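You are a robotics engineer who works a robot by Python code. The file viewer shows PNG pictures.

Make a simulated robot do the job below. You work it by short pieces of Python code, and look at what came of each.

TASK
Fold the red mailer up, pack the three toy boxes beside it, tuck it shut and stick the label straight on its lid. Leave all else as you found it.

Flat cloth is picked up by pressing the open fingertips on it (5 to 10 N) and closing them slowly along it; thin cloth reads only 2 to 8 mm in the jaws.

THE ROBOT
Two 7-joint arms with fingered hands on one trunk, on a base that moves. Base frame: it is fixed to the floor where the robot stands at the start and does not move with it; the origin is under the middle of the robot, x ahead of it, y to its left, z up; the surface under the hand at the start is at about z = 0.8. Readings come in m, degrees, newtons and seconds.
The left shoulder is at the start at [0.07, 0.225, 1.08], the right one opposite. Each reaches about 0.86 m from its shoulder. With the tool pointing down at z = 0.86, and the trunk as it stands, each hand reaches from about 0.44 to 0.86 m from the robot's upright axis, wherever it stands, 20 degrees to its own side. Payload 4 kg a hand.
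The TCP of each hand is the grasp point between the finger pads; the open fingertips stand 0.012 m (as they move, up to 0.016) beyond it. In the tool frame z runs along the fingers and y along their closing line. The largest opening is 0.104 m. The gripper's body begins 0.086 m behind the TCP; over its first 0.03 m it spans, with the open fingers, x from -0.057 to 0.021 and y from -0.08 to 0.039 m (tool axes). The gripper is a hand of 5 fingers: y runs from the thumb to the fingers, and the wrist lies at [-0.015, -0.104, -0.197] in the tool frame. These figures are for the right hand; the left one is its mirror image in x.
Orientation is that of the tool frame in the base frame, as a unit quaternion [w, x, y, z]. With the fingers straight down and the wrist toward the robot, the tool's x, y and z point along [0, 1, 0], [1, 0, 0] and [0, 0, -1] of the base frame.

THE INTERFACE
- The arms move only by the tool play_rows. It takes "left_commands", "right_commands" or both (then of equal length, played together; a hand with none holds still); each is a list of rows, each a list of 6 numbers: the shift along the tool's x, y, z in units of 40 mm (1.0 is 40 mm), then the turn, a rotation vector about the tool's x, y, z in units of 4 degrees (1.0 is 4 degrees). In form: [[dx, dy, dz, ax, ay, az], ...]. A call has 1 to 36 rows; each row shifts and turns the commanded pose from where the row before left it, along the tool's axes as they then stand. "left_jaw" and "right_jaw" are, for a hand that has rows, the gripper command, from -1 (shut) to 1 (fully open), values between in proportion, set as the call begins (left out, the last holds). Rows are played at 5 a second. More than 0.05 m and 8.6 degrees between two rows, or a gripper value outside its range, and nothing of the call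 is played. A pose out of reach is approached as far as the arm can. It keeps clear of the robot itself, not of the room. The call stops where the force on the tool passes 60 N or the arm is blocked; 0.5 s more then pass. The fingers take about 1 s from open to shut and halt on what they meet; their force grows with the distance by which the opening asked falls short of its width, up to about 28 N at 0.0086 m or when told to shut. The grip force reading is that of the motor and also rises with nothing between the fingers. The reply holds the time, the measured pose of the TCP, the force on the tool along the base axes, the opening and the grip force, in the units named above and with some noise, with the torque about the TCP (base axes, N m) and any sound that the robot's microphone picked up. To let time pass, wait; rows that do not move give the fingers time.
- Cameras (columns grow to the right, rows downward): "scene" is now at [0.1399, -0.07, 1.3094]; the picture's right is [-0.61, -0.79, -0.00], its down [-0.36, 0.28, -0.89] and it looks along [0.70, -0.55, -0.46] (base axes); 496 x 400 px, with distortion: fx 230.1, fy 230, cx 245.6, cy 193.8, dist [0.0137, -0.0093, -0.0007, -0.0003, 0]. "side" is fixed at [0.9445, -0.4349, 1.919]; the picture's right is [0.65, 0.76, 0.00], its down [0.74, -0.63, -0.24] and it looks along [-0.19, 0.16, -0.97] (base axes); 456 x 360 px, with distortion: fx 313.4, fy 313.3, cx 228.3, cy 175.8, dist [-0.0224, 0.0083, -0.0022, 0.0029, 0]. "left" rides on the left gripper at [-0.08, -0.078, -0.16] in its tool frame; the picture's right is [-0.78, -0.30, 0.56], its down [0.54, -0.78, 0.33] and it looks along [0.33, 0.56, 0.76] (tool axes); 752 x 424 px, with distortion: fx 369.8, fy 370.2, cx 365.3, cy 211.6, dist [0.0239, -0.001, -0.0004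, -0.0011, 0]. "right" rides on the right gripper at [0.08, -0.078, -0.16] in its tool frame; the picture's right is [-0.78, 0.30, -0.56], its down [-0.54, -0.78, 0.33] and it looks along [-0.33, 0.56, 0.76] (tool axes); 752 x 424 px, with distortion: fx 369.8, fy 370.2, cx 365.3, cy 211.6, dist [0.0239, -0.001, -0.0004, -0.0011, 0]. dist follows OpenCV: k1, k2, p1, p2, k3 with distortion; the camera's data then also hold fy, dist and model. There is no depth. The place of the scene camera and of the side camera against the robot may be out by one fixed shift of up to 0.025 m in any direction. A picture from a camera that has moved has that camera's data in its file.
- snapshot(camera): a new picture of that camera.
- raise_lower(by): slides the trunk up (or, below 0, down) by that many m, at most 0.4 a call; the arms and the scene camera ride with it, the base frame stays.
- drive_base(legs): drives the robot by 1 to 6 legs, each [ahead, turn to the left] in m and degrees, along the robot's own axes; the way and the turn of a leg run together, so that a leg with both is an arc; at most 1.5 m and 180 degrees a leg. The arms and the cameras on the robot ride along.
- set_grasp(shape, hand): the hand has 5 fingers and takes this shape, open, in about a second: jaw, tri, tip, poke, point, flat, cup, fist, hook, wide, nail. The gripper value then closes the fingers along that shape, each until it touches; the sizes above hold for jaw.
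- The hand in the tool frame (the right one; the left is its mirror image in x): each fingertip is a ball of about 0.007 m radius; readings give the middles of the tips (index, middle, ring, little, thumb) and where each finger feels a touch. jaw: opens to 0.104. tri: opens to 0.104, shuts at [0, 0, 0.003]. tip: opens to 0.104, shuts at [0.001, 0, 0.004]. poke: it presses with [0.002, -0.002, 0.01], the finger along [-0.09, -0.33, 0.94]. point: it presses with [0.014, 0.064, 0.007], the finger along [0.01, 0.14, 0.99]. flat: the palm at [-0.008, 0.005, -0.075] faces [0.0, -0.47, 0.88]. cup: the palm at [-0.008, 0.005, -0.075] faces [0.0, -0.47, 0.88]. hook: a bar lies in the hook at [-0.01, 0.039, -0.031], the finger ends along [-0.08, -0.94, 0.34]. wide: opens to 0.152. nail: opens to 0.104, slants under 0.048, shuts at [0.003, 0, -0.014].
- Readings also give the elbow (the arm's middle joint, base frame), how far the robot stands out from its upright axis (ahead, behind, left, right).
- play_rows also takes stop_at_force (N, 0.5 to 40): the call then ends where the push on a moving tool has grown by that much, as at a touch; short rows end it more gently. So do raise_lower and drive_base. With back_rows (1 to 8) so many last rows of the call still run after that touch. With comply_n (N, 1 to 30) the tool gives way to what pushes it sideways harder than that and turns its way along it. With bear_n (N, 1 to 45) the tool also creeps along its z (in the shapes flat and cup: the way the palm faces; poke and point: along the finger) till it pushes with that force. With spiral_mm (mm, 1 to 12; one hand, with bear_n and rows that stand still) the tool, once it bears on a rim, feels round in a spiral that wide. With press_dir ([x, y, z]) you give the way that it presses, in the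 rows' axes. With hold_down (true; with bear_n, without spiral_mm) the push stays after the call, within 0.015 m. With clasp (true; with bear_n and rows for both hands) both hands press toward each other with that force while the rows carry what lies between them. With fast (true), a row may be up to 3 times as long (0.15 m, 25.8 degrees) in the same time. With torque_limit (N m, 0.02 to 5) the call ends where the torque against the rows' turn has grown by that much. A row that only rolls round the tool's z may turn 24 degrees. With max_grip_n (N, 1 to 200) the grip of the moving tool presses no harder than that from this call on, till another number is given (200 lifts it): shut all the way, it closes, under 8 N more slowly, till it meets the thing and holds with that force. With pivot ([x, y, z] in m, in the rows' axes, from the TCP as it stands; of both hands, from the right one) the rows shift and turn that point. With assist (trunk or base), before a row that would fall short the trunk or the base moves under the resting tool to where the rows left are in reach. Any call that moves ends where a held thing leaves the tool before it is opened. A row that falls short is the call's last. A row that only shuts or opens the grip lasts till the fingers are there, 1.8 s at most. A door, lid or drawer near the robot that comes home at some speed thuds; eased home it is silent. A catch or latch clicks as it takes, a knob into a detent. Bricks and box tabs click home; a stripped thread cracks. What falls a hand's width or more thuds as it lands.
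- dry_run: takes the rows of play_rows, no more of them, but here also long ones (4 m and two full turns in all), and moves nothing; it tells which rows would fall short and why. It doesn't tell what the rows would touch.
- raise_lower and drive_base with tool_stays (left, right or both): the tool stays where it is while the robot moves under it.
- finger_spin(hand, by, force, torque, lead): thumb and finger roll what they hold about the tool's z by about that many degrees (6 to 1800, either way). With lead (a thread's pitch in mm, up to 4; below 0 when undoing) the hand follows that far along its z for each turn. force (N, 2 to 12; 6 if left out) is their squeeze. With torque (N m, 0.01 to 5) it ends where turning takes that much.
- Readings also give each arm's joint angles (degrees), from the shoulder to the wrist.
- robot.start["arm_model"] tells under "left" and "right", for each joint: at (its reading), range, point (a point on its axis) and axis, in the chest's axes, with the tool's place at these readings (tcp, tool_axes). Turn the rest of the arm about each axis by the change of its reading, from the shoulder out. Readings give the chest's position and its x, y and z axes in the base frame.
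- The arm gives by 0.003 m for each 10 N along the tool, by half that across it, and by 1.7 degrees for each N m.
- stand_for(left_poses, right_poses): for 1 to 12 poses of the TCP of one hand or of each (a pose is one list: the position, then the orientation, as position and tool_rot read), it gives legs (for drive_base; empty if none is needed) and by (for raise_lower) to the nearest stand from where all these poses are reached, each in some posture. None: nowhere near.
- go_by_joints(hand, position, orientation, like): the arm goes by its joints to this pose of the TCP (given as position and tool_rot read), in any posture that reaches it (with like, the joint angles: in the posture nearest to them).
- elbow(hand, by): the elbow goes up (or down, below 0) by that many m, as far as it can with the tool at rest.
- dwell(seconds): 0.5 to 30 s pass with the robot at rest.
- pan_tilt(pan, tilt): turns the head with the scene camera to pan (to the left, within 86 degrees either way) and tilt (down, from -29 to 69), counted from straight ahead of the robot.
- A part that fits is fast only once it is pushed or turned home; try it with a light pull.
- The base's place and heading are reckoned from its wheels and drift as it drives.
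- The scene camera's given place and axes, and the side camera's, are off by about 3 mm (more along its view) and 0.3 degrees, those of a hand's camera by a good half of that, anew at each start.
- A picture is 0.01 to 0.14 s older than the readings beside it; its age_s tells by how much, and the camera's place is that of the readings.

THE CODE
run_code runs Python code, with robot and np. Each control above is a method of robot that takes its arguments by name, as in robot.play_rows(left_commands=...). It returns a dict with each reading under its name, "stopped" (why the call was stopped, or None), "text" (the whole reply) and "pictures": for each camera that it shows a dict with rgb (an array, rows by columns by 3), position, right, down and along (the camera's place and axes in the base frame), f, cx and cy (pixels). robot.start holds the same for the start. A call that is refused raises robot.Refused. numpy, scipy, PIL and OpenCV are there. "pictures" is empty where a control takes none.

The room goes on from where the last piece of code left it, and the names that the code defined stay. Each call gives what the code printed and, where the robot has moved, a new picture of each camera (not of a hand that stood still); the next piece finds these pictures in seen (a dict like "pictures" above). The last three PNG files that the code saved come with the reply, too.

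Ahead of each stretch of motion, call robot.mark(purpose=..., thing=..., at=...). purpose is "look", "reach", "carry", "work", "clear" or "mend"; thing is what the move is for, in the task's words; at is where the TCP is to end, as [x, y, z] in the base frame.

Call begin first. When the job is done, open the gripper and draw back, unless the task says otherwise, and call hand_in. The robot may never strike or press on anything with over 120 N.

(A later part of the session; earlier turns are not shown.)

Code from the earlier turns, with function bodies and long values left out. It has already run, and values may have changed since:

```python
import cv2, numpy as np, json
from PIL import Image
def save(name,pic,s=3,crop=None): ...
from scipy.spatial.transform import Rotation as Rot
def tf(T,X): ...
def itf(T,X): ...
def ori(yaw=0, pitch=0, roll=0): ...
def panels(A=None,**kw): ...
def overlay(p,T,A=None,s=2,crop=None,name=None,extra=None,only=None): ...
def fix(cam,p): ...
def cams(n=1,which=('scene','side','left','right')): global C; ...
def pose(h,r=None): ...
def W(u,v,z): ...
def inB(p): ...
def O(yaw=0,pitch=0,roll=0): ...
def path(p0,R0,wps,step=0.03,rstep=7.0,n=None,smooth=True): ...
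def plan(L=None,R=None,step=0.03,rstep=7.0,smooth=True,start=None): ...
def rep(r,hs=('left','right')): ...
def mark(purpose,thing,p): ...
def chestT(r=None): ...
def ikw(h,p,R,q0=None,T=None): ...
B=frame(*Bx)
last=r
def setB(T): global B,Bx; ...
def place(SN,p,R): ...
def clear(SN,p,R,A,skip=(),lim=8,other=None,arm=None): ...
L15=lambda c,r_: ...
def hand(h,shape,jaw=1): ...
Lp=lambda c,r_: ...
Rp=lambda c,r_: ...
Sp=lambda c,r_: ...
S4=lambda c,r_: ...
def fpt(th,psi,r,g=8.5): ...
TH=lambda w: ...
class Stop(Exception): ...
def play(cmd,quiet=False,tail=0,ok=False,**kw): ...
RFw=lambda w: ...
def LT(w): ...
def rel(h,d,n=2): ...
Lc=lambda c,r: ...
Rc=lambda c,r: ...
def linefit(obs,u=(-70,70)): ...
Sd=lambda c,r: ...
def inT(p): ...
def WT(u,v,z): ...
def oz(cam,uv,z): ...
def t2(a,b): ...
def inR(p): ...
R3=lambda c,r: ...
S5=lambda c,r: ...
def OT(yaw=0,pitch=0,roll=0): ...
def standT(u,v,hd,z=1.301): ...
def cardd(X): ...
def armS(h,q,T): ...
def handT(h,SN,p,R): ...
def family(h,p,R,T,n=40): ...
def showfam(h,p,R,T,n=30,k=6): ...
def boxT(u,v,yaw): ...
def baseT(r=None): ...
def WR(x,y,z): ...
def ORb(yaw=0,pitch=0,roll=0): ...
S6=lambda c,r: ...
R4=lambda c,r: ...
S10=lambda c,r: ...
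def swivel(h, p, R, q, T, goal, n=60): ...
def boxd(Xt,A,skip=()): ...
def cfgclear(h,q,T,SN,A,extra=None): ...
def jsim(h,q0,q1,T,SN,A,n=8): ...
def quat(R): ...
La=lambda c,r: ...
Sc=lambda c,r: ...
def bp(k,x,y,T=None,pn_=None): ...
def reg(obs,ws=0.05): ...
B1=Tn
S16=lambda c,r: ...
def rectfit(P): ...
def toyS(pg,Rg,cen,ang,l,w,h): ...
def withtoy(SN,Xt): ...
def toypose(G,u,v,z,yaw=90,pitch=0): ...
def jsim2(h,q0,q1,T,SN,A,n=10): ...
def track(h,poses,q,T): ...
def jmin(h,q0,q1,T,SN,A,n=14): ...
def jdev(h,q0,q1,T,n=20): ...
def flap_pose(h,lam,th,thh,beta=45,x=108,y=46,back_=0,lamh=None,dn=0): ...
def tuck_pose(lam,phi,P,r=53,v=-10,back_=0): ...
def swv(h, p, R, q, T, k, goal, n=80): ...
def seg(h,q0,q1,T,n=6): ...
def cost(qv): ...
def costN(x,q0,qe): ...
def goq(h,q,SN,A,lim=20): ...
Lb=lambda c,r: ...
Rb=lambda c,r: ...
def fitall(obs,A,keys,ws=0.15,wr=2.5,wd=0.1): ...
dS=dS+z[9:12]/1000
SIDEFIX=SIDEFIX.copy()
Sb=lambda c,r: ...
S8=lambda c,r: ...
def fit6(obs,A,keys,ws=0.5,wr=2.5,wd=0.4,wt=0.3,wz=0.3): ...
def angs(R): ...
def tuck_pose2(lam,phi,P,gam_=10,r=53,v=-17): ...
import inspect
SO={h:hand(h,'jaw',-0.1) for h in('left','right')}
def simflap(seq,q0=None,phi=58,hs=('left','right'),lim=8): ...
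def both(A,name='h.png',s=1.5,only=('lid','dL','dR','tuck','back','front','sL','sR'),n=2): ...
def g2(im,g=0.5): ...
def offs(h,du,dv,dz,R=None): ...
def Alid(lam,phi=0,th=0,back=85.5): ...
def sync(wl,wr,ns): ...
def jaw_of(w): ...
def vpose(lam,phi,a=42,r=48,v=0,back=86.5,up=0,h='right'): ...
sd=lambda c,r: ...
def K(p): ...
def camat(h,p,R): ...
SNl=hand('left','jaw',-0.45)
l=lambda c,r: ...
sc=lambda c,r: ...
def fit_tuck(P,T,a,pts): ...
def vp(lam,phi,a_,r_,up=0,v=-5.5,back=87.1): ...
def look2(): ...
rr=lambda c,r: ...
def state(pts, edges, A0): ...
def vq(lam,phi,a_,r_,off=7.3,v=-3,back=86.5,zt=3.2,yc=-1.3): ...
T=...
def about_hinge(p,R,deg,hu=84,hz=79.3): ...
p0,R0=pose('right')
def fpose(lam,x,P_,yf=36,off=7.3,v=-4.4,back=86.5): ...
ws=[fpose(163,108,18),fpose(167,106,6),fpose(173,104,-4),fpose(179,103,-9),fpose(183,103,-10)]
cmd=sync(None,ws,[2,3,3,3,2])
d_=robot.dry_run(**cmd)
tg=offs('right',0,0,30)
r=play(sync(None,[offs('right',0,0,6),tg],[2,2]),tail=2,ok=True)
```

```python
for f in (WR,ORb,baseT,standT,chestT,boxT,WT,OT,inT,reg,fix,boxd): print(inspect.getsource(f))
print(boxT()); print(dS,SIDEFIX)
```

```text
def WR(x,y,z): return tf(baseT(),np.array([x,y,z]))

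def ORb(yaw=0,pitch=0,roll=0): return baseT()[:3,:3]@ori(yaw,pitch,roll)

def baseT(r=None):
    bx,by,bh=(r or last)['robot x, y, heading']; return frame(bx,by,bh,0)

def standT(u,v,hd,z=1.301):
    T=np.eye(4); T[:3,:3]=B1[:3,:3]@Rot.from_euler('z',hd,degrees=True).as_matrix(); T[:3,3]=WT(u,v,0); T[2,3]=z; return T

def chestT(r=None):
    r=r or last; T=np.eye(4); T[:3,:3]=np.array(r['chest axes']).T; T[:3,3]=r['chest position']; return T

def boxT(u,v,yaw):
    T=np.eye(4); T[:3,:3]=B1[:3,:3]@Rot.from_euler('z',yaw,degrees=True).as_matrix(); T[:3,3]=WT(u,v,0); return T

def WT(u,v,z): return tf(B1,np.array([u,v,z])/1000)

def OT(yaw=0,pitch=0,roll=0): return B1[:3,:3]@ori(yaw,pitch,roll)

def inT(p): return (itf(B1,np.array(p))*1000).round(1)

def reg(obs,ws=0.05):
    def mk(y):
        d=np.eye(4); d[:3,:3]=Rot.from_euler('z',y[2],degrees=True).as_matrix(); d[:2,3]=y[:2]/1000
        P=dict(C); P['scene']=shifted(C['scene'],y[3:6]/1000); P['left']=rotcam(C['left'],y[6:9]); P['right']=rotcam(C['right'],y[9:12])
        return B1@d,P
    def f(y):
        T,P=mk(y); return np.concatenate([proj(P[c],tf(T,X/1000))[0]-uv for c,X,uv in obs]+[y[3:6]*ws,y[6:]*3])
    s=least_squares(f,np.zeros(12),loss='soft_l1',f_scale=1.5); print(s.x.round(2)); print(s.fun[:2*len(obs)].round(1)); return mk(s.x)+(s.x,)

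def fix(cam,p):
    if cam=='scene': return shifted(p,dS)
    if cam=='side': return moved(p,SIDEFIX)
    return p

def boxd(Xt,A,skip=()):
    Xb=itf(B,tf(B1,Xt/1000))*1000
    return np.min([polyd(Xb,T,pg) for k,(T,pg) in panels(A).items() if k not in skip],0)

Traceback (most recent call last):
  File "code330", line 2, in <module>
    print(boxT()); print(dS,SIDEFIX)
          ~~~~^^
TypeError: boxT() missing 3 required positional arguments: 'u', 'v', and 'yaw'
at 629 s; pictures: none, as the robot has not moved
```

```python
Ash=Alid(181,88,90,86.5); Tch=chestT()
ub,vb,_=inT(B[:3,3]); yb=np.degrees(np.arctan2(*(B1[:3,:3].T@B[:3,0])[[1,0]])); print('box',ub,vb,yb)
u0,v0,_=inT(Tch[:3,3]); h0=np.degrees(np.arctan2(*(B1[:3,:3].T@Tch[:3,0])[[1,0]])); print('robot',u0,v0,h0)
for h in('left','right'): print(h,(itf(baseT(),pose(h)[0])*1000).round()-[0,0,801],last[h+'_joint angles'])
cL=(WR(0.44,0.10,0.801+0.19),ORb(4,68,0)); cR=(WR(0.44,-0.19,0.801+0.19),ORb(0,22,12))
print(inB(cL[0]),inB(cR[0]))
q=np.array(last['left_joint angles'])
for p,R in path(*pose('left'),[cL],0.03,12):
    q=ikw('left',p,R,q,Tch)[0]; print(q.round(),cfgclear('left',q,Tch,SNl,Ash))
qL=q
print('family'); showfam('left',*cL,Tch)
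q=np.array(last['right_joint angles'])
for p,R in path(*pose('right'),[cR],0.04,12):
    q=ikw('right',p,R,q,Tch)[0]; print(q.round(),cfgclear('right',q,Tch,SO['right'],Ash))
qR=q
def drivesim(legs,start=None,n=4):
    u,v,hd=start or (u0,v0,h0); out=[]
    for a_,t_ in legs:
        for i in range(n):
            for k in range(10):
                hm=np.radians(hd+t_/n/20); u+=a_*1000/n/10*np.cos(hm); v+=a_*1000/n/10*np.sin(hm); hd+=t_/n/10
            out.append((u,v,hd))
    return out
for u,v,hd in drivesim([[-0.07,45],[-0.22,8]]):
    T_=standT(u,v,hd,Tch[2,3]); print(round(u),round(v),round(hd),'| L',cfgclear('left',qL,T_,SNl,Ash),'| R',cfgclear('right',qR,T_,SO['right'],Ash))
```

```text
box -102.5 183.3 -61.3226754407511
robot -413.1 619.4 -50.84924211951489
left [397. 148. 159.] [1.2, 56.2, -54.9, 137.5, -28.3, -62.6, 128.6]
right [481. -31. 121.] [45.3, 19.7, -68.6, 104.0, 22.6, -96.8, 78.0]
[-117.9  116.9  190. ] [ -65.  -168.3  190. ]
[ -8.  46. -47. 136. -39. -63. 115.] tcp [-49. 396. 164.] elb [-30. 866. 263.] box 105/mid card 62/lit
[-12.  38. -45. 133. -52. -61. 107.] tcp [-50. 385. 169.] elb [-72. 861. 236.] box 104/thumb card 80/lit
[-13.  33. -46. 129. -65. -60. 103.] tcp [-52. 375. 174.] elb [-99. 851. 220.] box 98/thumb card 99/lit
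[-12.  29. -48. 124. -78. -60. 102.] tcp [-53. 364. 180.] elb [-110.  839.  211.] box 94/thumb card 106/upper
[ -9.  28. -52. 119. -88. -62. 101.] tcp [-55. 354. 185.] elb [-107.  824.  205.] box 91/thumb card 101/upper
[ -5.  28. -56. 113. -97. -65. 101.] tcp [-57. 343. 190.] elb [-96. 806. 202.] box 90/thumb card 90/upper
family
   q [  44   32 -114  113  -69 -109  106] elb [ 51. 657. 287.] card 4.0
   q [  38   34 -107  113  -72 -105  104] elb [ 44. 679. 274.] card 5.0
   q [  35   34 -104  113  -74 -102  103] elb [ 38. 690. 268.] card 6.0
   q [-33 -16 -12 113  -1  24 -20] elb [-367.  768.  227.] card 170.0
   q [ -4  28 -57 113  84  66 -80] elb [-90. 804. 204.] card 85.0
   q [ -20   14  -36  113 -113  -45  107] elb [-199.  825.  193.] card 170.0
[ 47.  29. -74. 114.  21. -92.  84.] tcp [-162.  214.  134.] elb [-514.  160.  304.] box 42/mid card 279/cam
[ 45.  37. -74. 123.  15. -88.  85.] tcp [-192.  201.  148.] elb [-563.  153.  313.] box 58/thumb card 316/cam
[ 39.  46. -71. 130.   7. -82.  85.] tcp [-222.  187.  162.] elb [-617.  159.  318.] box 69/thumb card 354/cam
[ 31.  55. -66. 135.  -1. -74.  86.] tcp [-252.  173.  176.] elb [-672.  172.  330.] box 78/thumb card 392/cam
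[ 22.  64. -60. 138. -10. -63.  91.] tcp [-281.  160.  190.] elb [-724.  188.  356.] box 98/thumb card 430/cam
-425 632 -40 | L tcp [-22. 430. 190.] elb [-151.  877.  203.] box 139/thumb card 71/lit | R tcp [-206.  206.  190.] elb [-646.  148.  356.] box 91/thumb card 365/thumb
-440 642 -28 | L tcp [ -5. 522. 190.] elb [-219.  936.  203.] box 219/thumb card 43/ring | R tcp [-142.  267.  190.] elb [-562.  124.  356.] box 95/thumb card 288/thumb
-456 648 -17 | L tcp [ -6. 616. 190.] elb [-296.  980.  203.] box 299/cam card 45/thumb | R tcp [-91. 339. 190.] elb [-474.  117.  356.] box 109/ring card 200/idx
-473 652 -6 | L tcp [-25. 708. 190.] elb [-381. 1008.  203.] box 349/cam card 62/thumb | R tcp [-55. 420. 190.] elb [-387.  127.  356.] box 127/ring card 111/idx
-528 656 -4 | L tcp [-82. 728. 190.] elb [-448. 1016.  203.] box 386/cam card 112/thumb | R tcp [-102.  439.  190.] elb [-424.  135.  356.] box 145/ring card 130/idx
-583 659 -2 | L tcp [-140.  747.  190.] elb [-516. 1021.  203.] box 422/cam card 162/thumb | R tcp [-149.  457.  190.] elb [-461.  142.  356.] box 170/lit card 161/idx
-638 660 0 | L tcp [-198.  763.  190.] elb [-584. 1024.  203.] box 457/cam card 212/thumb | R tcp [-198.  473.  190.] elb [-498.  147.  356.] box 198/lit card 198/idx
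-693 659 2 | L tcp [-257.  777.  190.] elb [-651. 1025.  203.] box 490/cam card 263/thumb | R tcp [-246.  487.  190.] elb [-535.  151.  356.] box 227/lit card 237/mid
at 629 s; pictures: none, as the robot has not moved
```

```python
legs=[[-0.07,70],[-0.17,8],[-0.07,-33]]
tr=drivesim(legs); print([tuple(np.round(x)) for x in tr])
uS,vS,hS=tr[-1]
cams(3,('side','scene'))
ring=[WT(uS+280*np.cos(t),vS+280*np.sin(t),-801) for t in np.linspace(0,6.28,40)]
overlay(C['side'],None,None,2.5,name='d.png',extra=ring)
print(inT(np.array([0,0,0.801])))
save('s.png',C['scene'],7,(80,310,220,400))
```

```text
[(np.float64(-426.0), np.float64(631.0), np.float64(-33.0)), (np.float64(-442.0), np.float64(638.0), np.float64(-16.0)), (np.float64(-459.0), np.float64(640.0), np.float64(2.0)), (np.float64(-476.0), np.float64(637.0), np.float64(19.0)), (np.float64(-516.0), np.float64(623.0), np.float64(21.0)), (np.float64(-556.0), np.float64(607.0), np.float64(23.0)), (np.float64(-594.0), np.float64(589.0), np.float64(25.0)), (np.float64(-633.0), np.float64(571.0), np.float64(27.0)), (np.float64(-649.0), np.float64(564.0), np.float64(19.0)), (np.float64(-666.0), np.float64(559.0), np.float64(11.0)), (np.float64(-683.0), np.float64(557.0), np.float64(2.0)), (np.float64(-700.0), np.float64(558.0), np.float64(-6.0))]
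[-586.  644.    0.]
at 629 s; pictures: d.png, s.png
```

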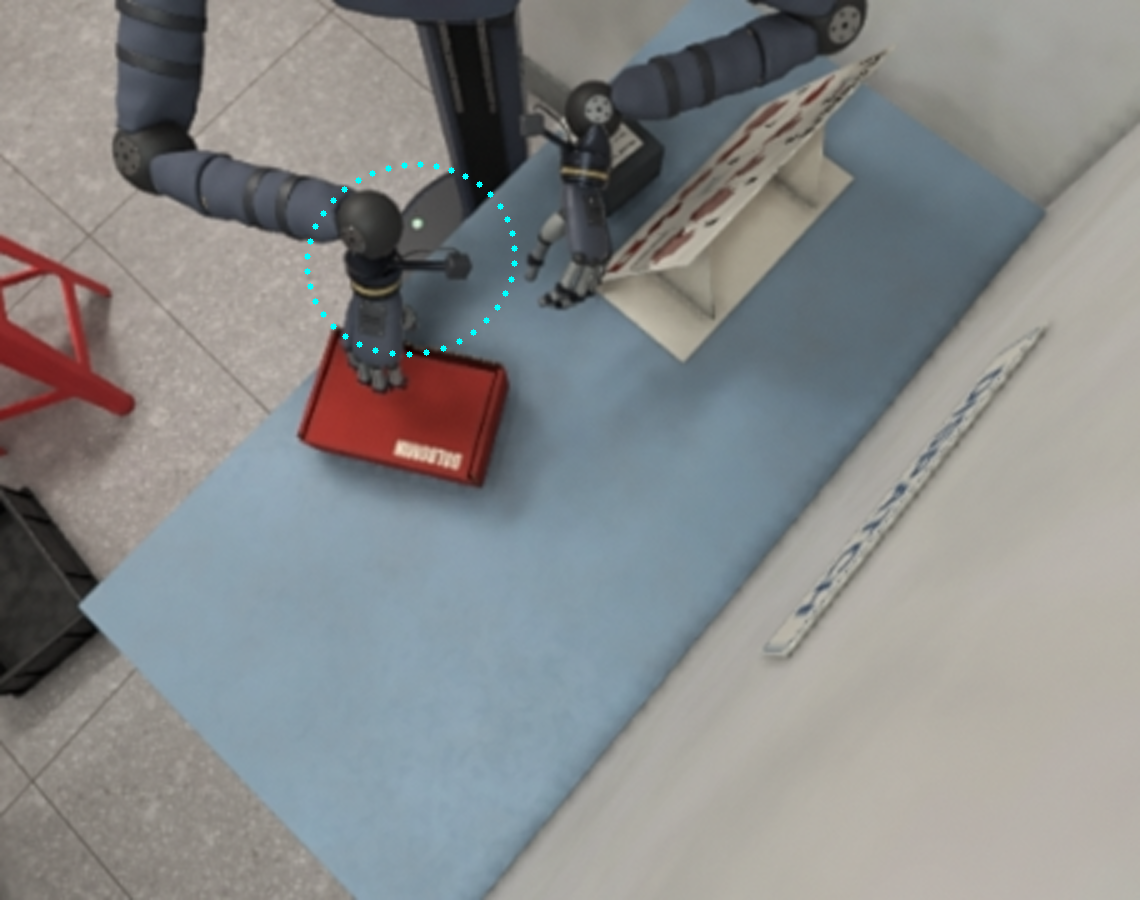

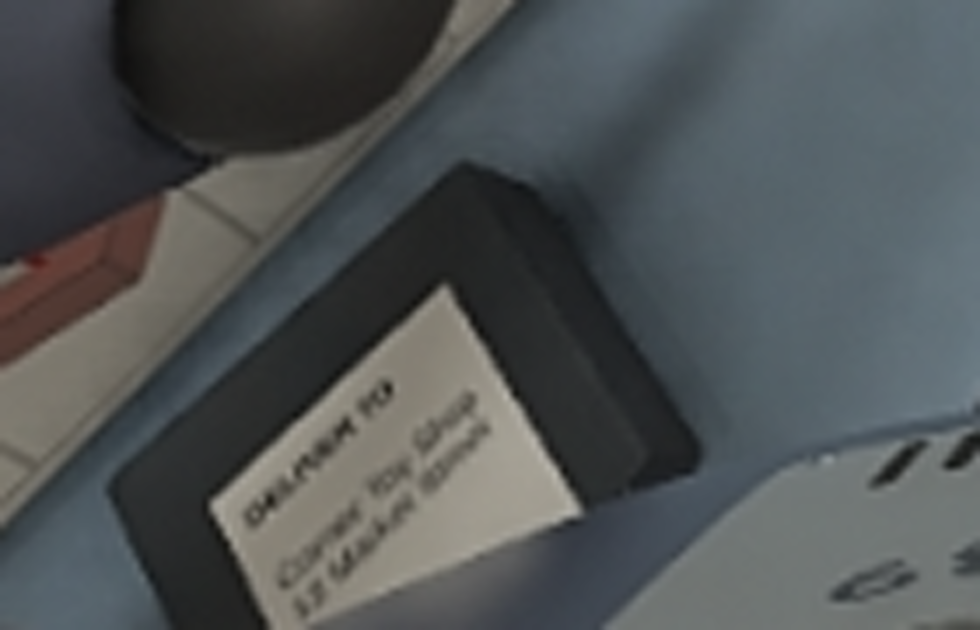

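```python
legs=[[-0.05,72],[-0.20,8],[-0.06,-38]]
tr=drivesim(legs); uS,vS,hS=tr[-1]; print(uS,vS,hS)
pick=(WT(-222,683,72),OT(-6,80,0)); place_=(W(-35,0,122),O(0,63,0)); press=(W(35,0,86),O(55,25,10))
def bestq(h,p,R,T_,q0s):
    for q0 in q0s:
        q,e1,e2=ikw(h,p,R,q0,T_); X,r_,Pp=armS(h,q,T_); el=(itf(T_,tf(B1,Pp[3]/1000))*1000).round()
        print('  ',h,q.round(),'err',round(e1*1000,1),'elb robot',el,cfgclear(h,q,T_,SNl if h=='left' else SO['right'],Ash))
for zc in(1.304,1.22):
    T_=standT(uS,vS,hS,zc); print(zc)
    bestq('left',*pick,T_,[[-20,20,-20,90,-90,-60,90],[-30,40,-20,100,-90,-50,90]]); bestq('left',*place_,T_,[[30,10,-50,60,-90,-40,90]]); bestq('right',*press,T_,[[20,25,-20,90,-30,-60,90]])
```

```text
-697.1908075914512 536.074674811888 -8.84924211951492
1.304
   left [   1.   33.  -60.   77. -113.  -83.  142.] err 0.0 elb robot [  84.  391. -286.] tcp [-222.  683.   72.] elb [-554.  909.  217.] box 393/idx card 175/thumb
   left [   1.   33.  -61.   77. -113.  -83.  142.] err 0.0 elb robot [  84.  391. -286.] tcp [-222.  683.   72.] elb [-554.  909.  217.] box 393/idx card 175/thumb
   left [  54.  -14. -115.   26.  -98.  -48.  170.] err 9.0 elb robot [ 320.  129. -193.] tcp [-112.  218.  121.] elb [-361.  614.  310.] box 15/thumb card 179/wrist
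   right [ 30.  43. -48.  80.   9. -22.  60.] err 0.0 elb robot [ 207. -441. -210.] tcp [-86. 153.  86.] elb [-561.   69.  293.] box -8/thumb card 353/idx
1.22
   left [  -5.   40.  -52.   99. -111.  -74.  131.] err 0.0 elb robot [  58.  427. -262.] tcp [-222.  683.   72.] elb [-574.  949.  157.] box 393/idx card 175/thumb
   left [  -5.   40.  -52.   99. -111.  -74.  131.] err 0.0 elb robot [  58.  427. -261.] tcp [-222.  683.   72.] elb [-574.  949.  158.] box 393/idx card 175/thumb
   left [ 58.  -1. -96.  55. -97. -33. 163.] err 0.0 elb robot [ 348.  200. -177.] tcp [-119.  214.  122.] elb [-323.  680.  242.] box 16/thumb card 179/wrist
   right [ 32.  48. -43.  91.  21. -33.  51.] err 0.0 elb robot [ 206. -462. -186.] tcp [-86. 153.  86.] elb [-565.   48.  233.] box -8/thumb card 353/idx
at 629 s; pictures: none, as the robot has not moved
```

```python
cL=(WR(0.40,0.17,0.801+0.225),ORb(3,76,0)); cR=(WR(0.44,-0.26,0.801+0.215),ORb(5,20,10))
q=np.array(last['left_joint angles'])
for p,R in path(*pose('left'),[cL],0.03,14):
    q=ikw('left',p,R,q,Tch)[0]; X,r_,N=place(SNl,p,R); print(q.round(),cfgclear('left',q,Tch,SNl,Ash),'low',(X[:,2]-r_).min().round())
cmd=plan(L=[cL],R=[offs('right',-2,-30,25),cR],step=0.035,rstep=8); d_=robot.dry_run(**cmd); print(d_['text'][:200])
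```

```text
[-10.  49. -47. 137. -42. -62. 118.] tcp [-44. 409. 170.] elb [-26. 878. 275.] box 119/mid card 55/lit low 152.0
[-16.  43. -44. 136. -57. -61. 113.] tcp [-40. 410. 181.] elb [-61. 886. 258.] box 126/thumb card 65/lit low 161.0
[-18.  41. -45. 133. -72. -61. 112.] tcp [-37. 412. 192.] elb [-78. 888. 251.] box 131/thumb card 74/lit low 168.0
[-17.  40. -47. 129. -85. -63. 112.] tcp [-34. 414. 203.] elb [-77. 885. 249.] box 137/thumb card 81/lit low 171.0
[-14.  41. -51. 125. -96. -68. 112.] tcp [-31. 416. 214.] elb [-66. 877. 249.] box 145/thumb card 87/lit low 150.0
[ -10.   43.  -56.  120. -105.  -72.  111.] tcp [-28. 418. 225.] elb [-50. 867. 251.] box 153/thumb card 74/upper low 129.0
every row is in reach
left fingertips at the last pose, as now bent (base frame): [[0.59, -0.146, 1.045], [0.601, -0.133, 1.046], [0.608, -0.118, 1.047], [0.609, -0.098, 1.051], [0.585, -0.134, 1.003]
at 629 s; pictures: scene, side
```

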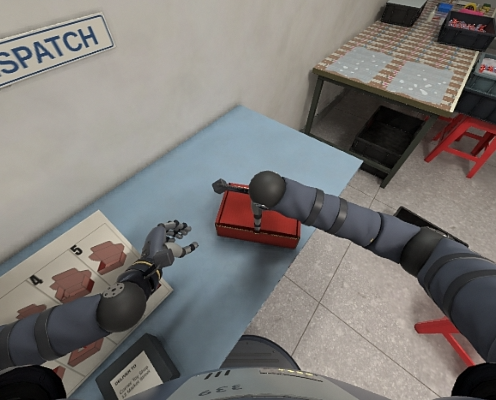

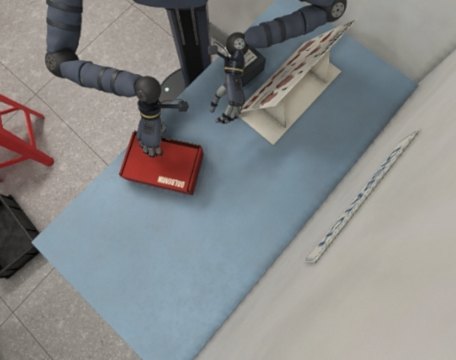

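```python
mark('reach','label',pick[0])
r=play(cmd,right_jaw=-0.8)
qL=np.array(r['left_joint angles']); qR=np.array(r['right_joint angles']); Tch=chestT()
print(cfgclear('left',qL,Tch,SNl,Ash)); print('elbow robot',(itf(baseT(),np.array(r['left_elbow']))*1000).round())
for u,v,hd in drivesim(legs,n=5):
    T_=standT(u,v,hd,Tch[2,3]); print(round(u),round(v),round(hd),'| L',cfgclear('left',qL,T_,SNl,Ash),'| R',cfgclear('right',qR,T_,SO['right'],Ash))
```

```text
t 631.4 stopped: None base [0.1754, 0.0042, -41.8] chest z 1.3036
  > left joints allow a turn about the tool's z of: [110.0, -140.0]
  > right joints allow a turn about the tool's z of: [100.0, -30.0]
  > stops so far: 1, the hardest at 64 N
  left tcp [-170.5  178.4  223.9] F [-0.1  0.6  0.5] w 0.0279 g 0.0 idx [-160.9  174.2  243.7] thumb [-173.3  177.6  201. ] q [  -1   47  -67  120 -100  -80  110] elb [-540.  396.  262.]
  right tcp [ -50.8 -237.5  215.6] F [-0.   0.8 -0.3] w 0.0078 g 0.1 idx [ -40.  -228.7  216.4] thumb [ -61.6 -239.7  208.1] q [ 24  83 -57 138   2 -44  91] elb [-332. -586.  456.]
tcp [-28. 419. 224.] elb [-15. 848. 263.] box 153/thumb card 50/upper
elbow robot [  76.  452. 1063.]
-420 626 -36 | L tcp [  3. 527. 224.] elb [-91. 946. 263.] box 239/thumb card 51/thumb | R tcp [-219.  156.  217.] elb [-665.  122.  457.] box 115/thumb card 424/thumb
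-429 631 -22 | L tcp [  6. 640. 224.] elb [-189. 1022.  263.] box 333/cam card 49/thumb | R tcp [-117.  226.  217.] elb [-541.   82.  457.] box 119/thumb card 315/idx
-439 634 -8 | L tcp [-20. 750. 224.] elb [-304. 1072.  263.] box 394/cam card 71/thumb | R tcp [-36. 319. 217.] elb [-410.   74.  457.] box 119/thumb card 194/idx
-449 634 7 | L tcp [-72. 851. 224.] elb [-427. 1092.  263.] box 457/cam card 117/thumb | R tcp [ 20. 429. 217.] elb [-282.   99.  457.] box 159/thumb card 68/idx
-458 631 21 | L tcp [-147.  935.  224.] elb [-551. 1081.  263.] box 519/cam card 182/thumb | R tcp [ 47. 550. 217.] elb [-164.  155.  457.] box 250/thumb card -7/ring
-495 616 23 | L tcp [-193.  929.  224.] elb [-601. 1063.  263.] box 529/cam card 221/thumb | R tcp [ 12. 549. 217.] elb [-188.  148.  457.] box 245/thumb card 17/ring
-532 600 24 | L tcp [-239.  921.  224.] elb [-650. 1044.  263.] box 539/cam card 261/thumb | R tcp [-23. 547. 217.] elb [-212.  141.  457.] box 243/thumb card 47/ring
-568 583 26 | L tcp [-284.  912.  224.] elb [-699. 1023.  263.] box 548/cam card 300/thumb | R tcp [-58. 544. 217.] elb [-235.  133.  457.] box 244/thumb card 77/ring
-604 565 28 | L tcp [-329.  902.  224.] elb [-747. 1002.  263.] box 556/cam card 339/thumb | R tcp [-93. 540. 217.] elb [-258.  125.  457.] box 242/lit card 107/ring
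-639 546 29 | L tcp [-374.  891.  224.] elb [-794.  978.  263.] box 562/cam card 378/thumb | R tcp [-128.  536.  217.] elb [-281.  116.  457.] box 243/lit card 137/ring
-650 541 22 | L tcp [-341.  847.  224.] elb [-746.  990.  263.] box 533/cam card 350/thumb | R tcp [-145.  463.  217.] elb [-352.   67.  457.] box 195/lit card 164/ring
-661 538 14 | L tcp [-315.  800.  224.] elb [-698.  995.  263.] box 504/cam card 327/thumb | R tcp [-171.  393.  217.] elb [-429.   28.  457.] box 165/ring card 213/idx
-673 536 6 | L tcp [-295.  750.  224.] elb [-649.  994.  263.] box 476/cam card 310/thumb | R tcp [-206.  327.  217.] elb [-510.   -0.  457.] box 145/ring card 275/idx
-685 535 -1 | L tcp [-282.  698.  224.] elb [-600.  986.  263.] box 449/cam card 299/thumb | R tcp [-250.  267.  217.] elb [-595.  -18.  457.] box 137/ring card 344/idx
-697 536 -9 | L tcp [-276.  644.  224.] elb [-553.  972.  263.] box 414/thumb card 293/thumb | R tcp [-301.  213.  217.] elb [-681.  -24.  457.] box 133/mid card 416/idx
at 631 s; pictures: scene, right, left, side
```

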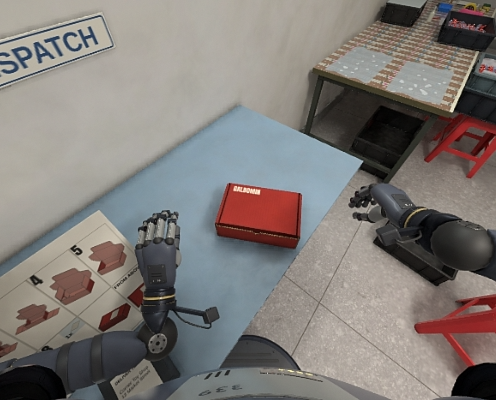

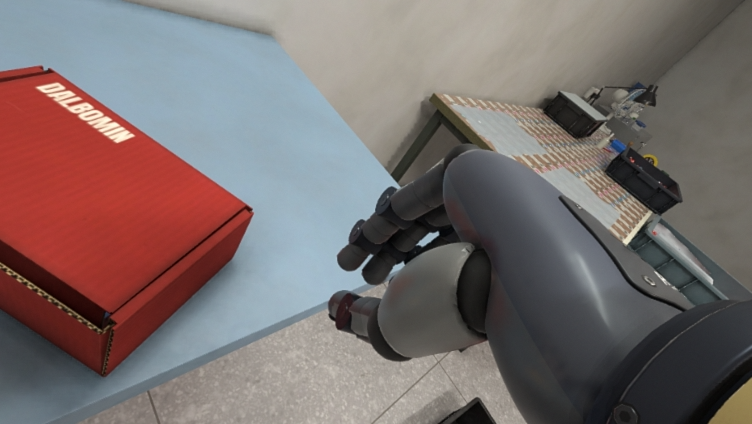

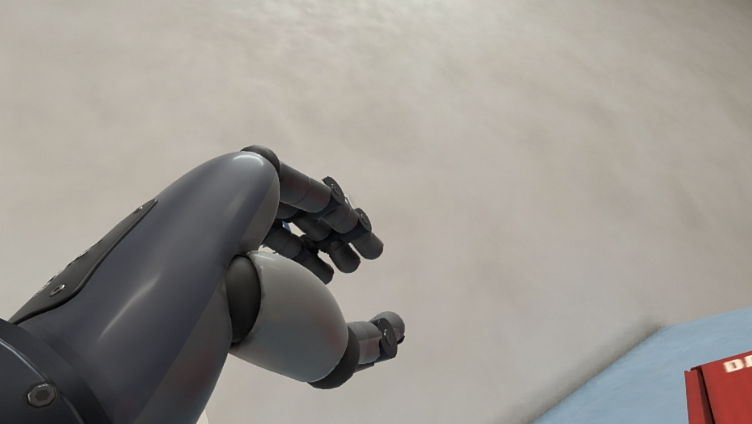

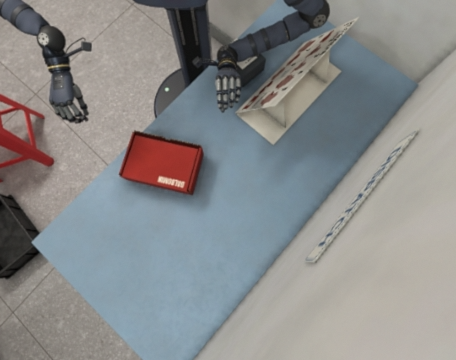

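```python
pL_,RL_=pose('left')
for goal in(230,210,200,190):
    q,e=swivel('left',pL_,RL_,qL,Tch,goal); X,r_,Pp=armS('left',q,Tch); print(goal,q.round(),round(e,1),'elbow robot',(itf(baseT(),tf(B1,Pp[3]/1000))*1000).round()-[0,0,801])
q200=swivel('left',pL_,RL_,qL,Tch,205)[0]
legs=[[-0.05,54],[-0.13,27],[-0.09,0],[-0.05,-39]]
for u,v,hd in drivesim(legs,n=4):
    T_=standT(u,v,hd,Tch[2,3]); print(round(u),round(v),round(hd),'| L',cfgclear('left',q200,T_,SNl,Ash),'| R',cfgclear('right',qR,T_,SO['right'],Ash))
```

```text
230 [ -29.   26.  -30.  120. -123.  -50.  123.] 0.0 elbow robot [-60. 359. 230.]
210 [ -34.   14.  -19.  120. -140.  -40.  136.] 0.8 elbow robot [-96. 297. 226.]
200 [ -34.   14.  -20.  120. -140.  -40.  135.] 1.4 elbow robot [-96. 297. 225.]
190 [ -34.   14.  -20.  120. -139.  -40.  135.] 1.9 elbow robot [-95. 297. 225.]
-422 628 -37 | L tcp [  1. 521. 224.] elb [-317.  923.  226.] box 233/thumb card 53/thumb | R tcp [-228.  155.  217.] elb [-675.  128.  457.] box 115/thumb card 429/thumb
-433 634 -24 | L tcp [  3. 629. 224.] elb [-400.  946.  226.] box 329/cam card 51/thumb | R tcp [-134.  220.  217.] elb [-562.   89.  457.] box 119/thumb card 328/idx
-445 638 -10 | L tcp [-19. 734. 224.] elb [-485.  948.  226.] box 388/cam card 71/thumb | R tcp [-57. 304. 217.] elb [-443.   78.  457.] box 119/thumb card 216/idx
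-457 639 3 | L tcp [-66. 832. 224.] elb [-569.  931.  226.] box 449/cam card 111/thumb | R tcp [ -2. 405. 217.] elb [-325.   95.  457.] box 143/thumb card 99/idx
-489 635 10 | L tcp [-124.  873.  224.] elb [-635.  912.  226.] box 488/cam card 161/thumb | R tcp [-10. 456. 217.] elb [-294.  110.  457.] box 175/thumb card 61/idx
-521 628 17 | L tcp [-186.  907.  224.] elb [-698.  886.  226.] box 525/cam card 215/thumb | R tcp [-24. 506. 217.] elb [-265.  130.  457.] box 212/thumb card 53/ring
-552 617 23 | L tcp [-251.  933.  224.] elb [-757.  852.  226.] box 557/cam card 271/thumb | R tcp [-44. 555. 217.] elb [-239.  152.  457.] box 252/thumb card 65/ring
-581 602 30 | L tcp [-320.  952.  224.] elb [-813.  812.  226.] box 585/cam card 331/thumb | R tcp [-69. 600. 217.] elb [-215.  177.  457.] box 292/thumb card 86/ring
-600 591 30 | L tcp [-339.  940.  224.] elb [-832.  800.  226.] box 585/cam card 347/thumb | R tcp [-88. 589. 217.] elb [-235.  166.  457.] box 283/lit card 103/ring
-619 579 30 | L tcp [-358.  929.  224.] elb [-852.  789.  226.] box 584/cam card 364/thumb | R tcp [-108.  577.  217.] elb [-254.  155.  457.] box 275/lit card 120/ring
-639 568 30 | L tcp [-378.  918.  224.] elb [-871.  778.  226.] box 584/cam card 381/thumb | R tcp [-127.  566.  217.] elb [-274.  143.  457.] box 268/lit card 137/ring
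-658 557 30 | L tcp [-397.  906.  224.] elb [-890.  767.  226.] box 583/cam card 398/thumb | R tcp [-147.  555.  217.] elb [-293.  132.  457.] box 263/lit card 153/ring
-670 551 20 | L tcp [-353.  852.  224.] elb [-863.  797.  226.] box 544/cam card 360/thumb | R tcp [-166.  463.  217.] elb [-382.   71.  457.] box 202/lit card 181/ring
-682 548 11 | L tcp [-319.  790.  224.] elb [-830.  823.  226.] box 507/cam card 330/thumb | R tcp [-200.  376.  217.] elb [-479.   26.  457.] box 164/ring card 244/idx
-694 547 1 | L tcp [-296.  724.  224.] elb [-794.  843.  226.] box 471/cam card 310/thumb | R tcp [-249.  295.  217.] elb [-583.   -2.  457.] box 142/ring card 325/idx
-707 548 -9 | L tcp [-284.  655.  224.] elb [-755.  857.  226.] box 427/thumb card 300/thumb | R tcp [-310.  224.  217.] elb [-690.  -12.  457.] box 136/mid card 414/idx
at 631 s; pictures: none, as the robot has not moved
```

```python
r=robot.elbow(hand='left',by=-0.04); rep(r,('left',))
qL=np.array(r['left_joint angles']); Tch=chestT(); eb=(itf(baseT(),np.array(r['left_elbow']))*1000).round(); print('elbow robot',eb)
mx=0
for u,v,hd in drivesim(legs,n=8):
    T_=standT(u,v,hd,Tch[2,3]); X,r_,Pp=armS('left',qL,T_); mx=max(mx,(X[:,1]+r_).max())
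print('furthest left',mx)
```

```text
t 633.1 stopped: None base [0.1754, 0.0042, -41.8] chest z 1.3039
  > stops so far: 1, the hardest at 64 N
  left tcp [-170.7  178.4  223.8] F [ 0.3 -0.1  0.4] w 0.0279 g 0.2 idx [-161.   174.2  243.5] thumb [-173.6  177.6  200.9] q [ -32   20  -24  120 -131  -44  129] elb [-672.  245.  228.]
elbow robot [ -82.  327. 1030.]
furthest left 1027.766200031046
at 633 s; pictures: scene, side
```

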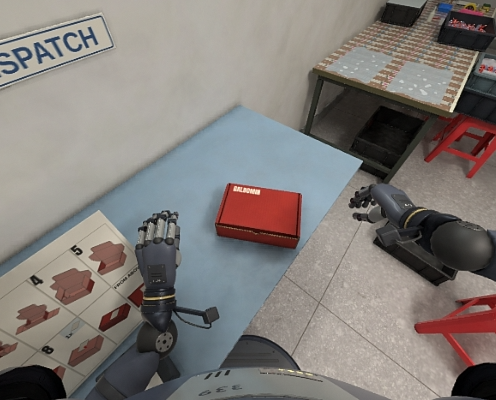

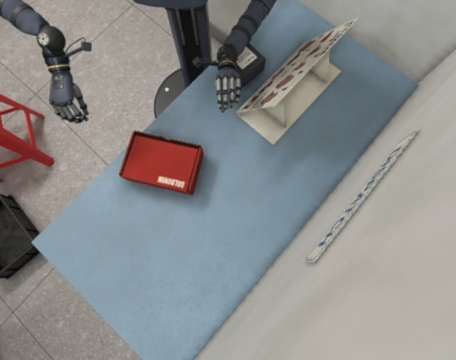

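```python
Cpre=dict(cams(3)); B1pre=B1.copy(); Bpre=B.copy(); SIDEpre=np.array(SIDEFIX).copy()
mark('reach','label',pick[0])
r=robot.drive_base(legs=legs); rep(r)
Tch=chestT(); print(inT(Tch[:3,3]),np.degrees(np.arctan2(*(B1[:3,:3].T@Tch[:3,0])[[1,0]])))
cams(4); save('s.png',C['scene'],2.5); save('d.png',C['side'],2.5)
```

```text
t 640.0 stopped: None base [-0.0992, -0.1137, 0.8] chest z 1.3044
  > stops so far: 1, the hardest at 64 N
  left tcp [-503.2   71.4  222.9] F [-0.6  1.1  0.2] w 0.0279 g 0.1 idx [-493.3   74.9  242.6] thumb [-504.8   68.8  200. ] q [ -32   20  -24  120 -131  -44  129] elb [-919. -220.  227.]
  right tcp [-133.9 -152.9  215.3] F [ 1.6 -0.   0.2] w 0.0078 g 0.1 idx [-131.9 -139.2  216.1] thumb [-140.3 -161.8  207.7] q [ 24  83 -57 138   1 -44  91] elb [-110. -602.  456.]
[-702.   547.2  503.4] -8.199827929674594
at 640 s; pictures: scene, right, left, side, s.png, d.png
```

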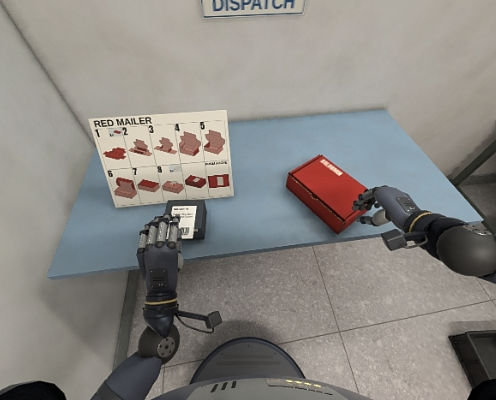

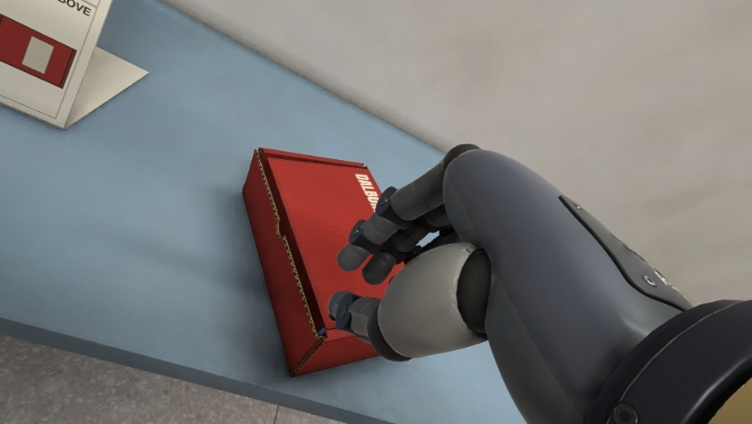

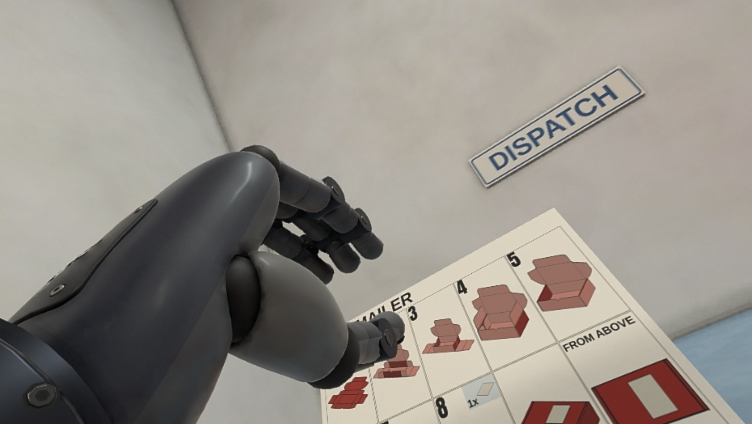

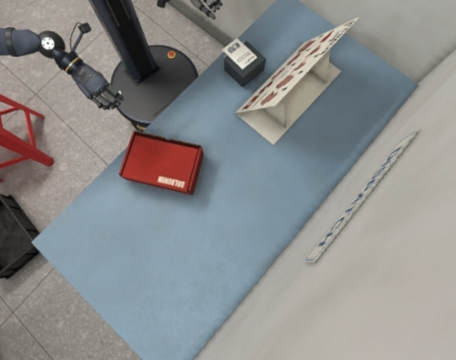

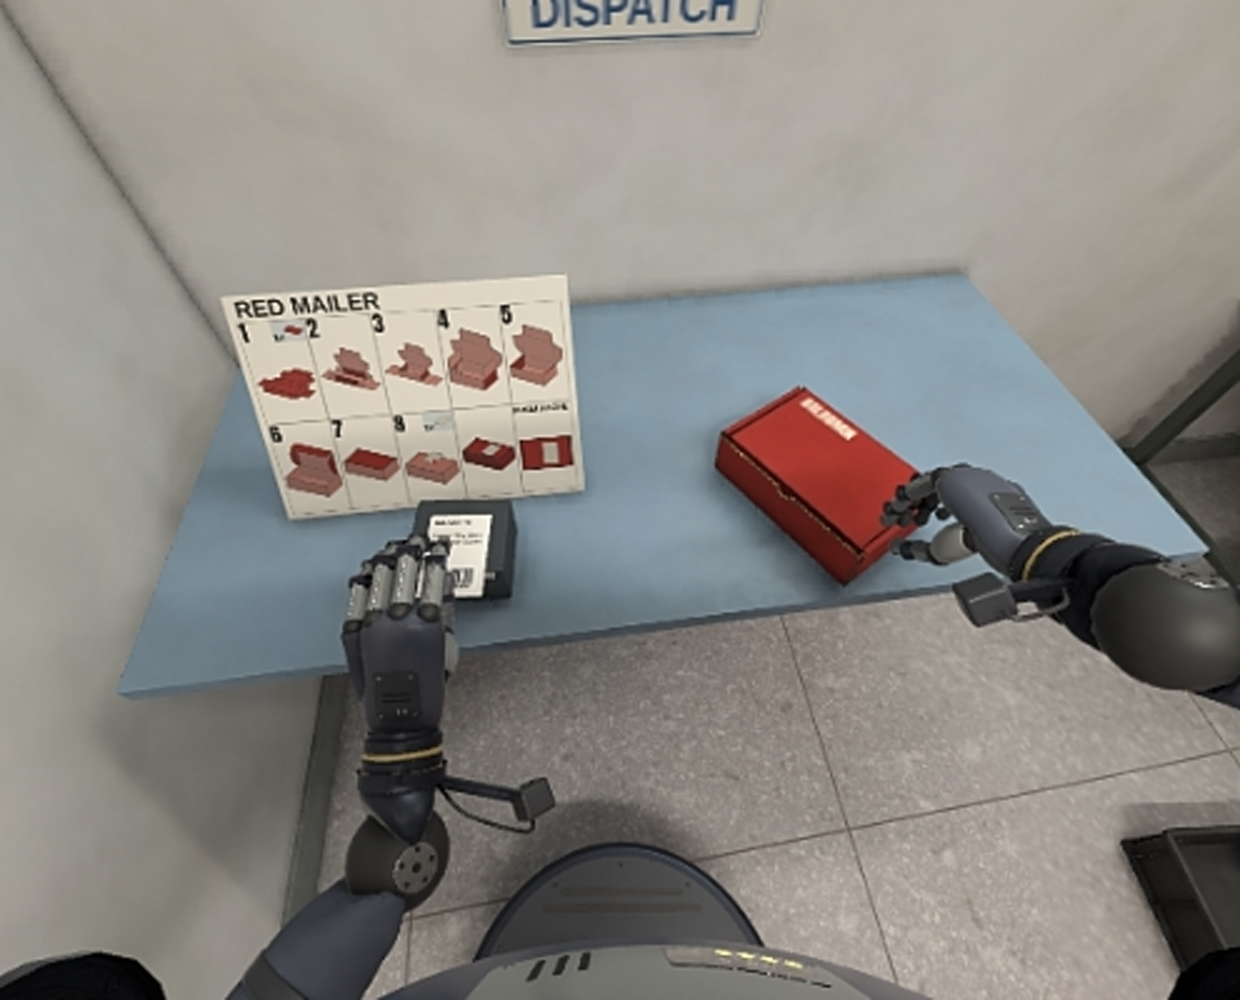

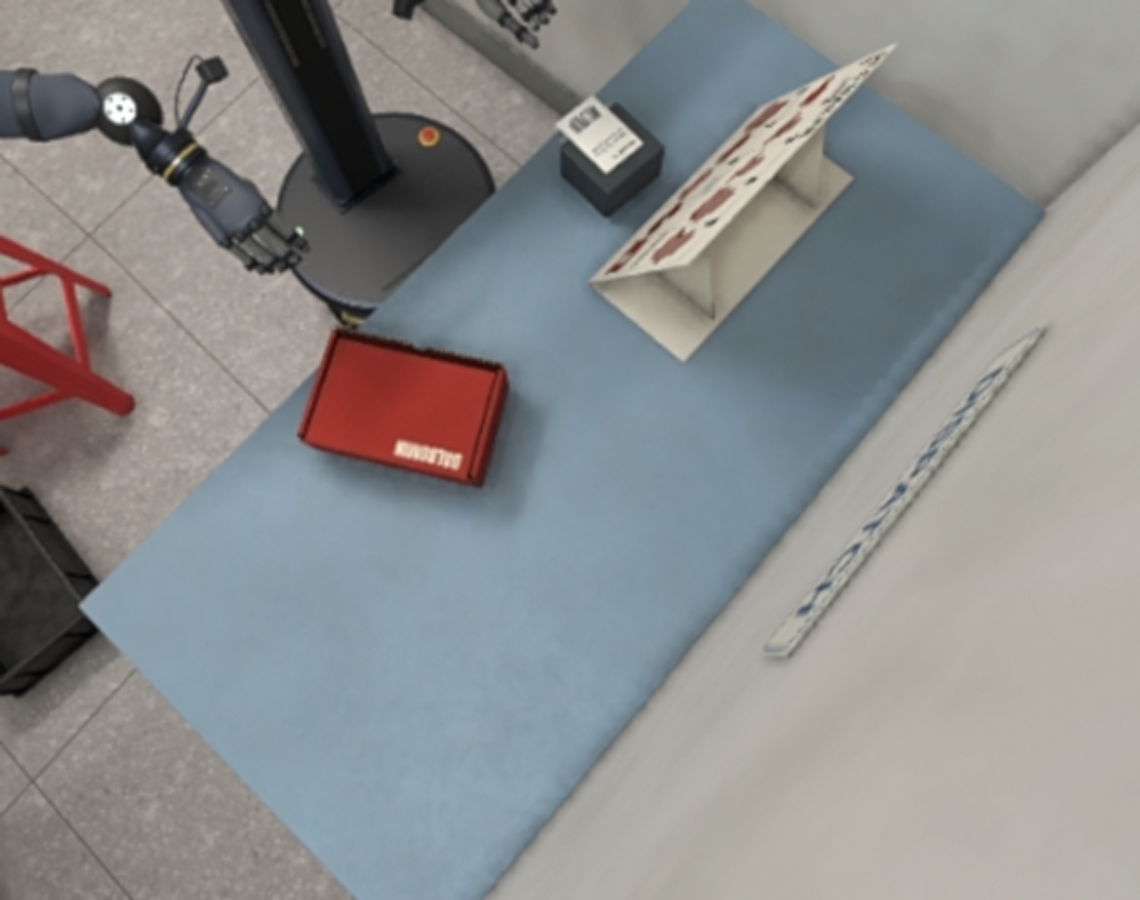

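```python
cams(8)
def cr(c,box,s,g=0.8): x0,y0,x1,y1=box; return cv2.resize(g2(C[c]['rgb'],g)[y0:y1,x0:x1],None,fx=s,fy=s,interpolation=cv2.INTER_CUBIC)
Image.fromarray(np.hstack([cr('scene',(155,188,215,250),10),cr('side',(212,30,274,92),10)])).save('s.png')
Image.fromarray(np.hstack([cr('scene',(280,148,380,240),7),cr('side',(112,118,212,210),7)])).save('d.png')
Image.fromarray(cr('right',(0,40,420,400),3)).save('h.png')
```

```text
at 640 s; pictures: s.png, d.png, h.png
```

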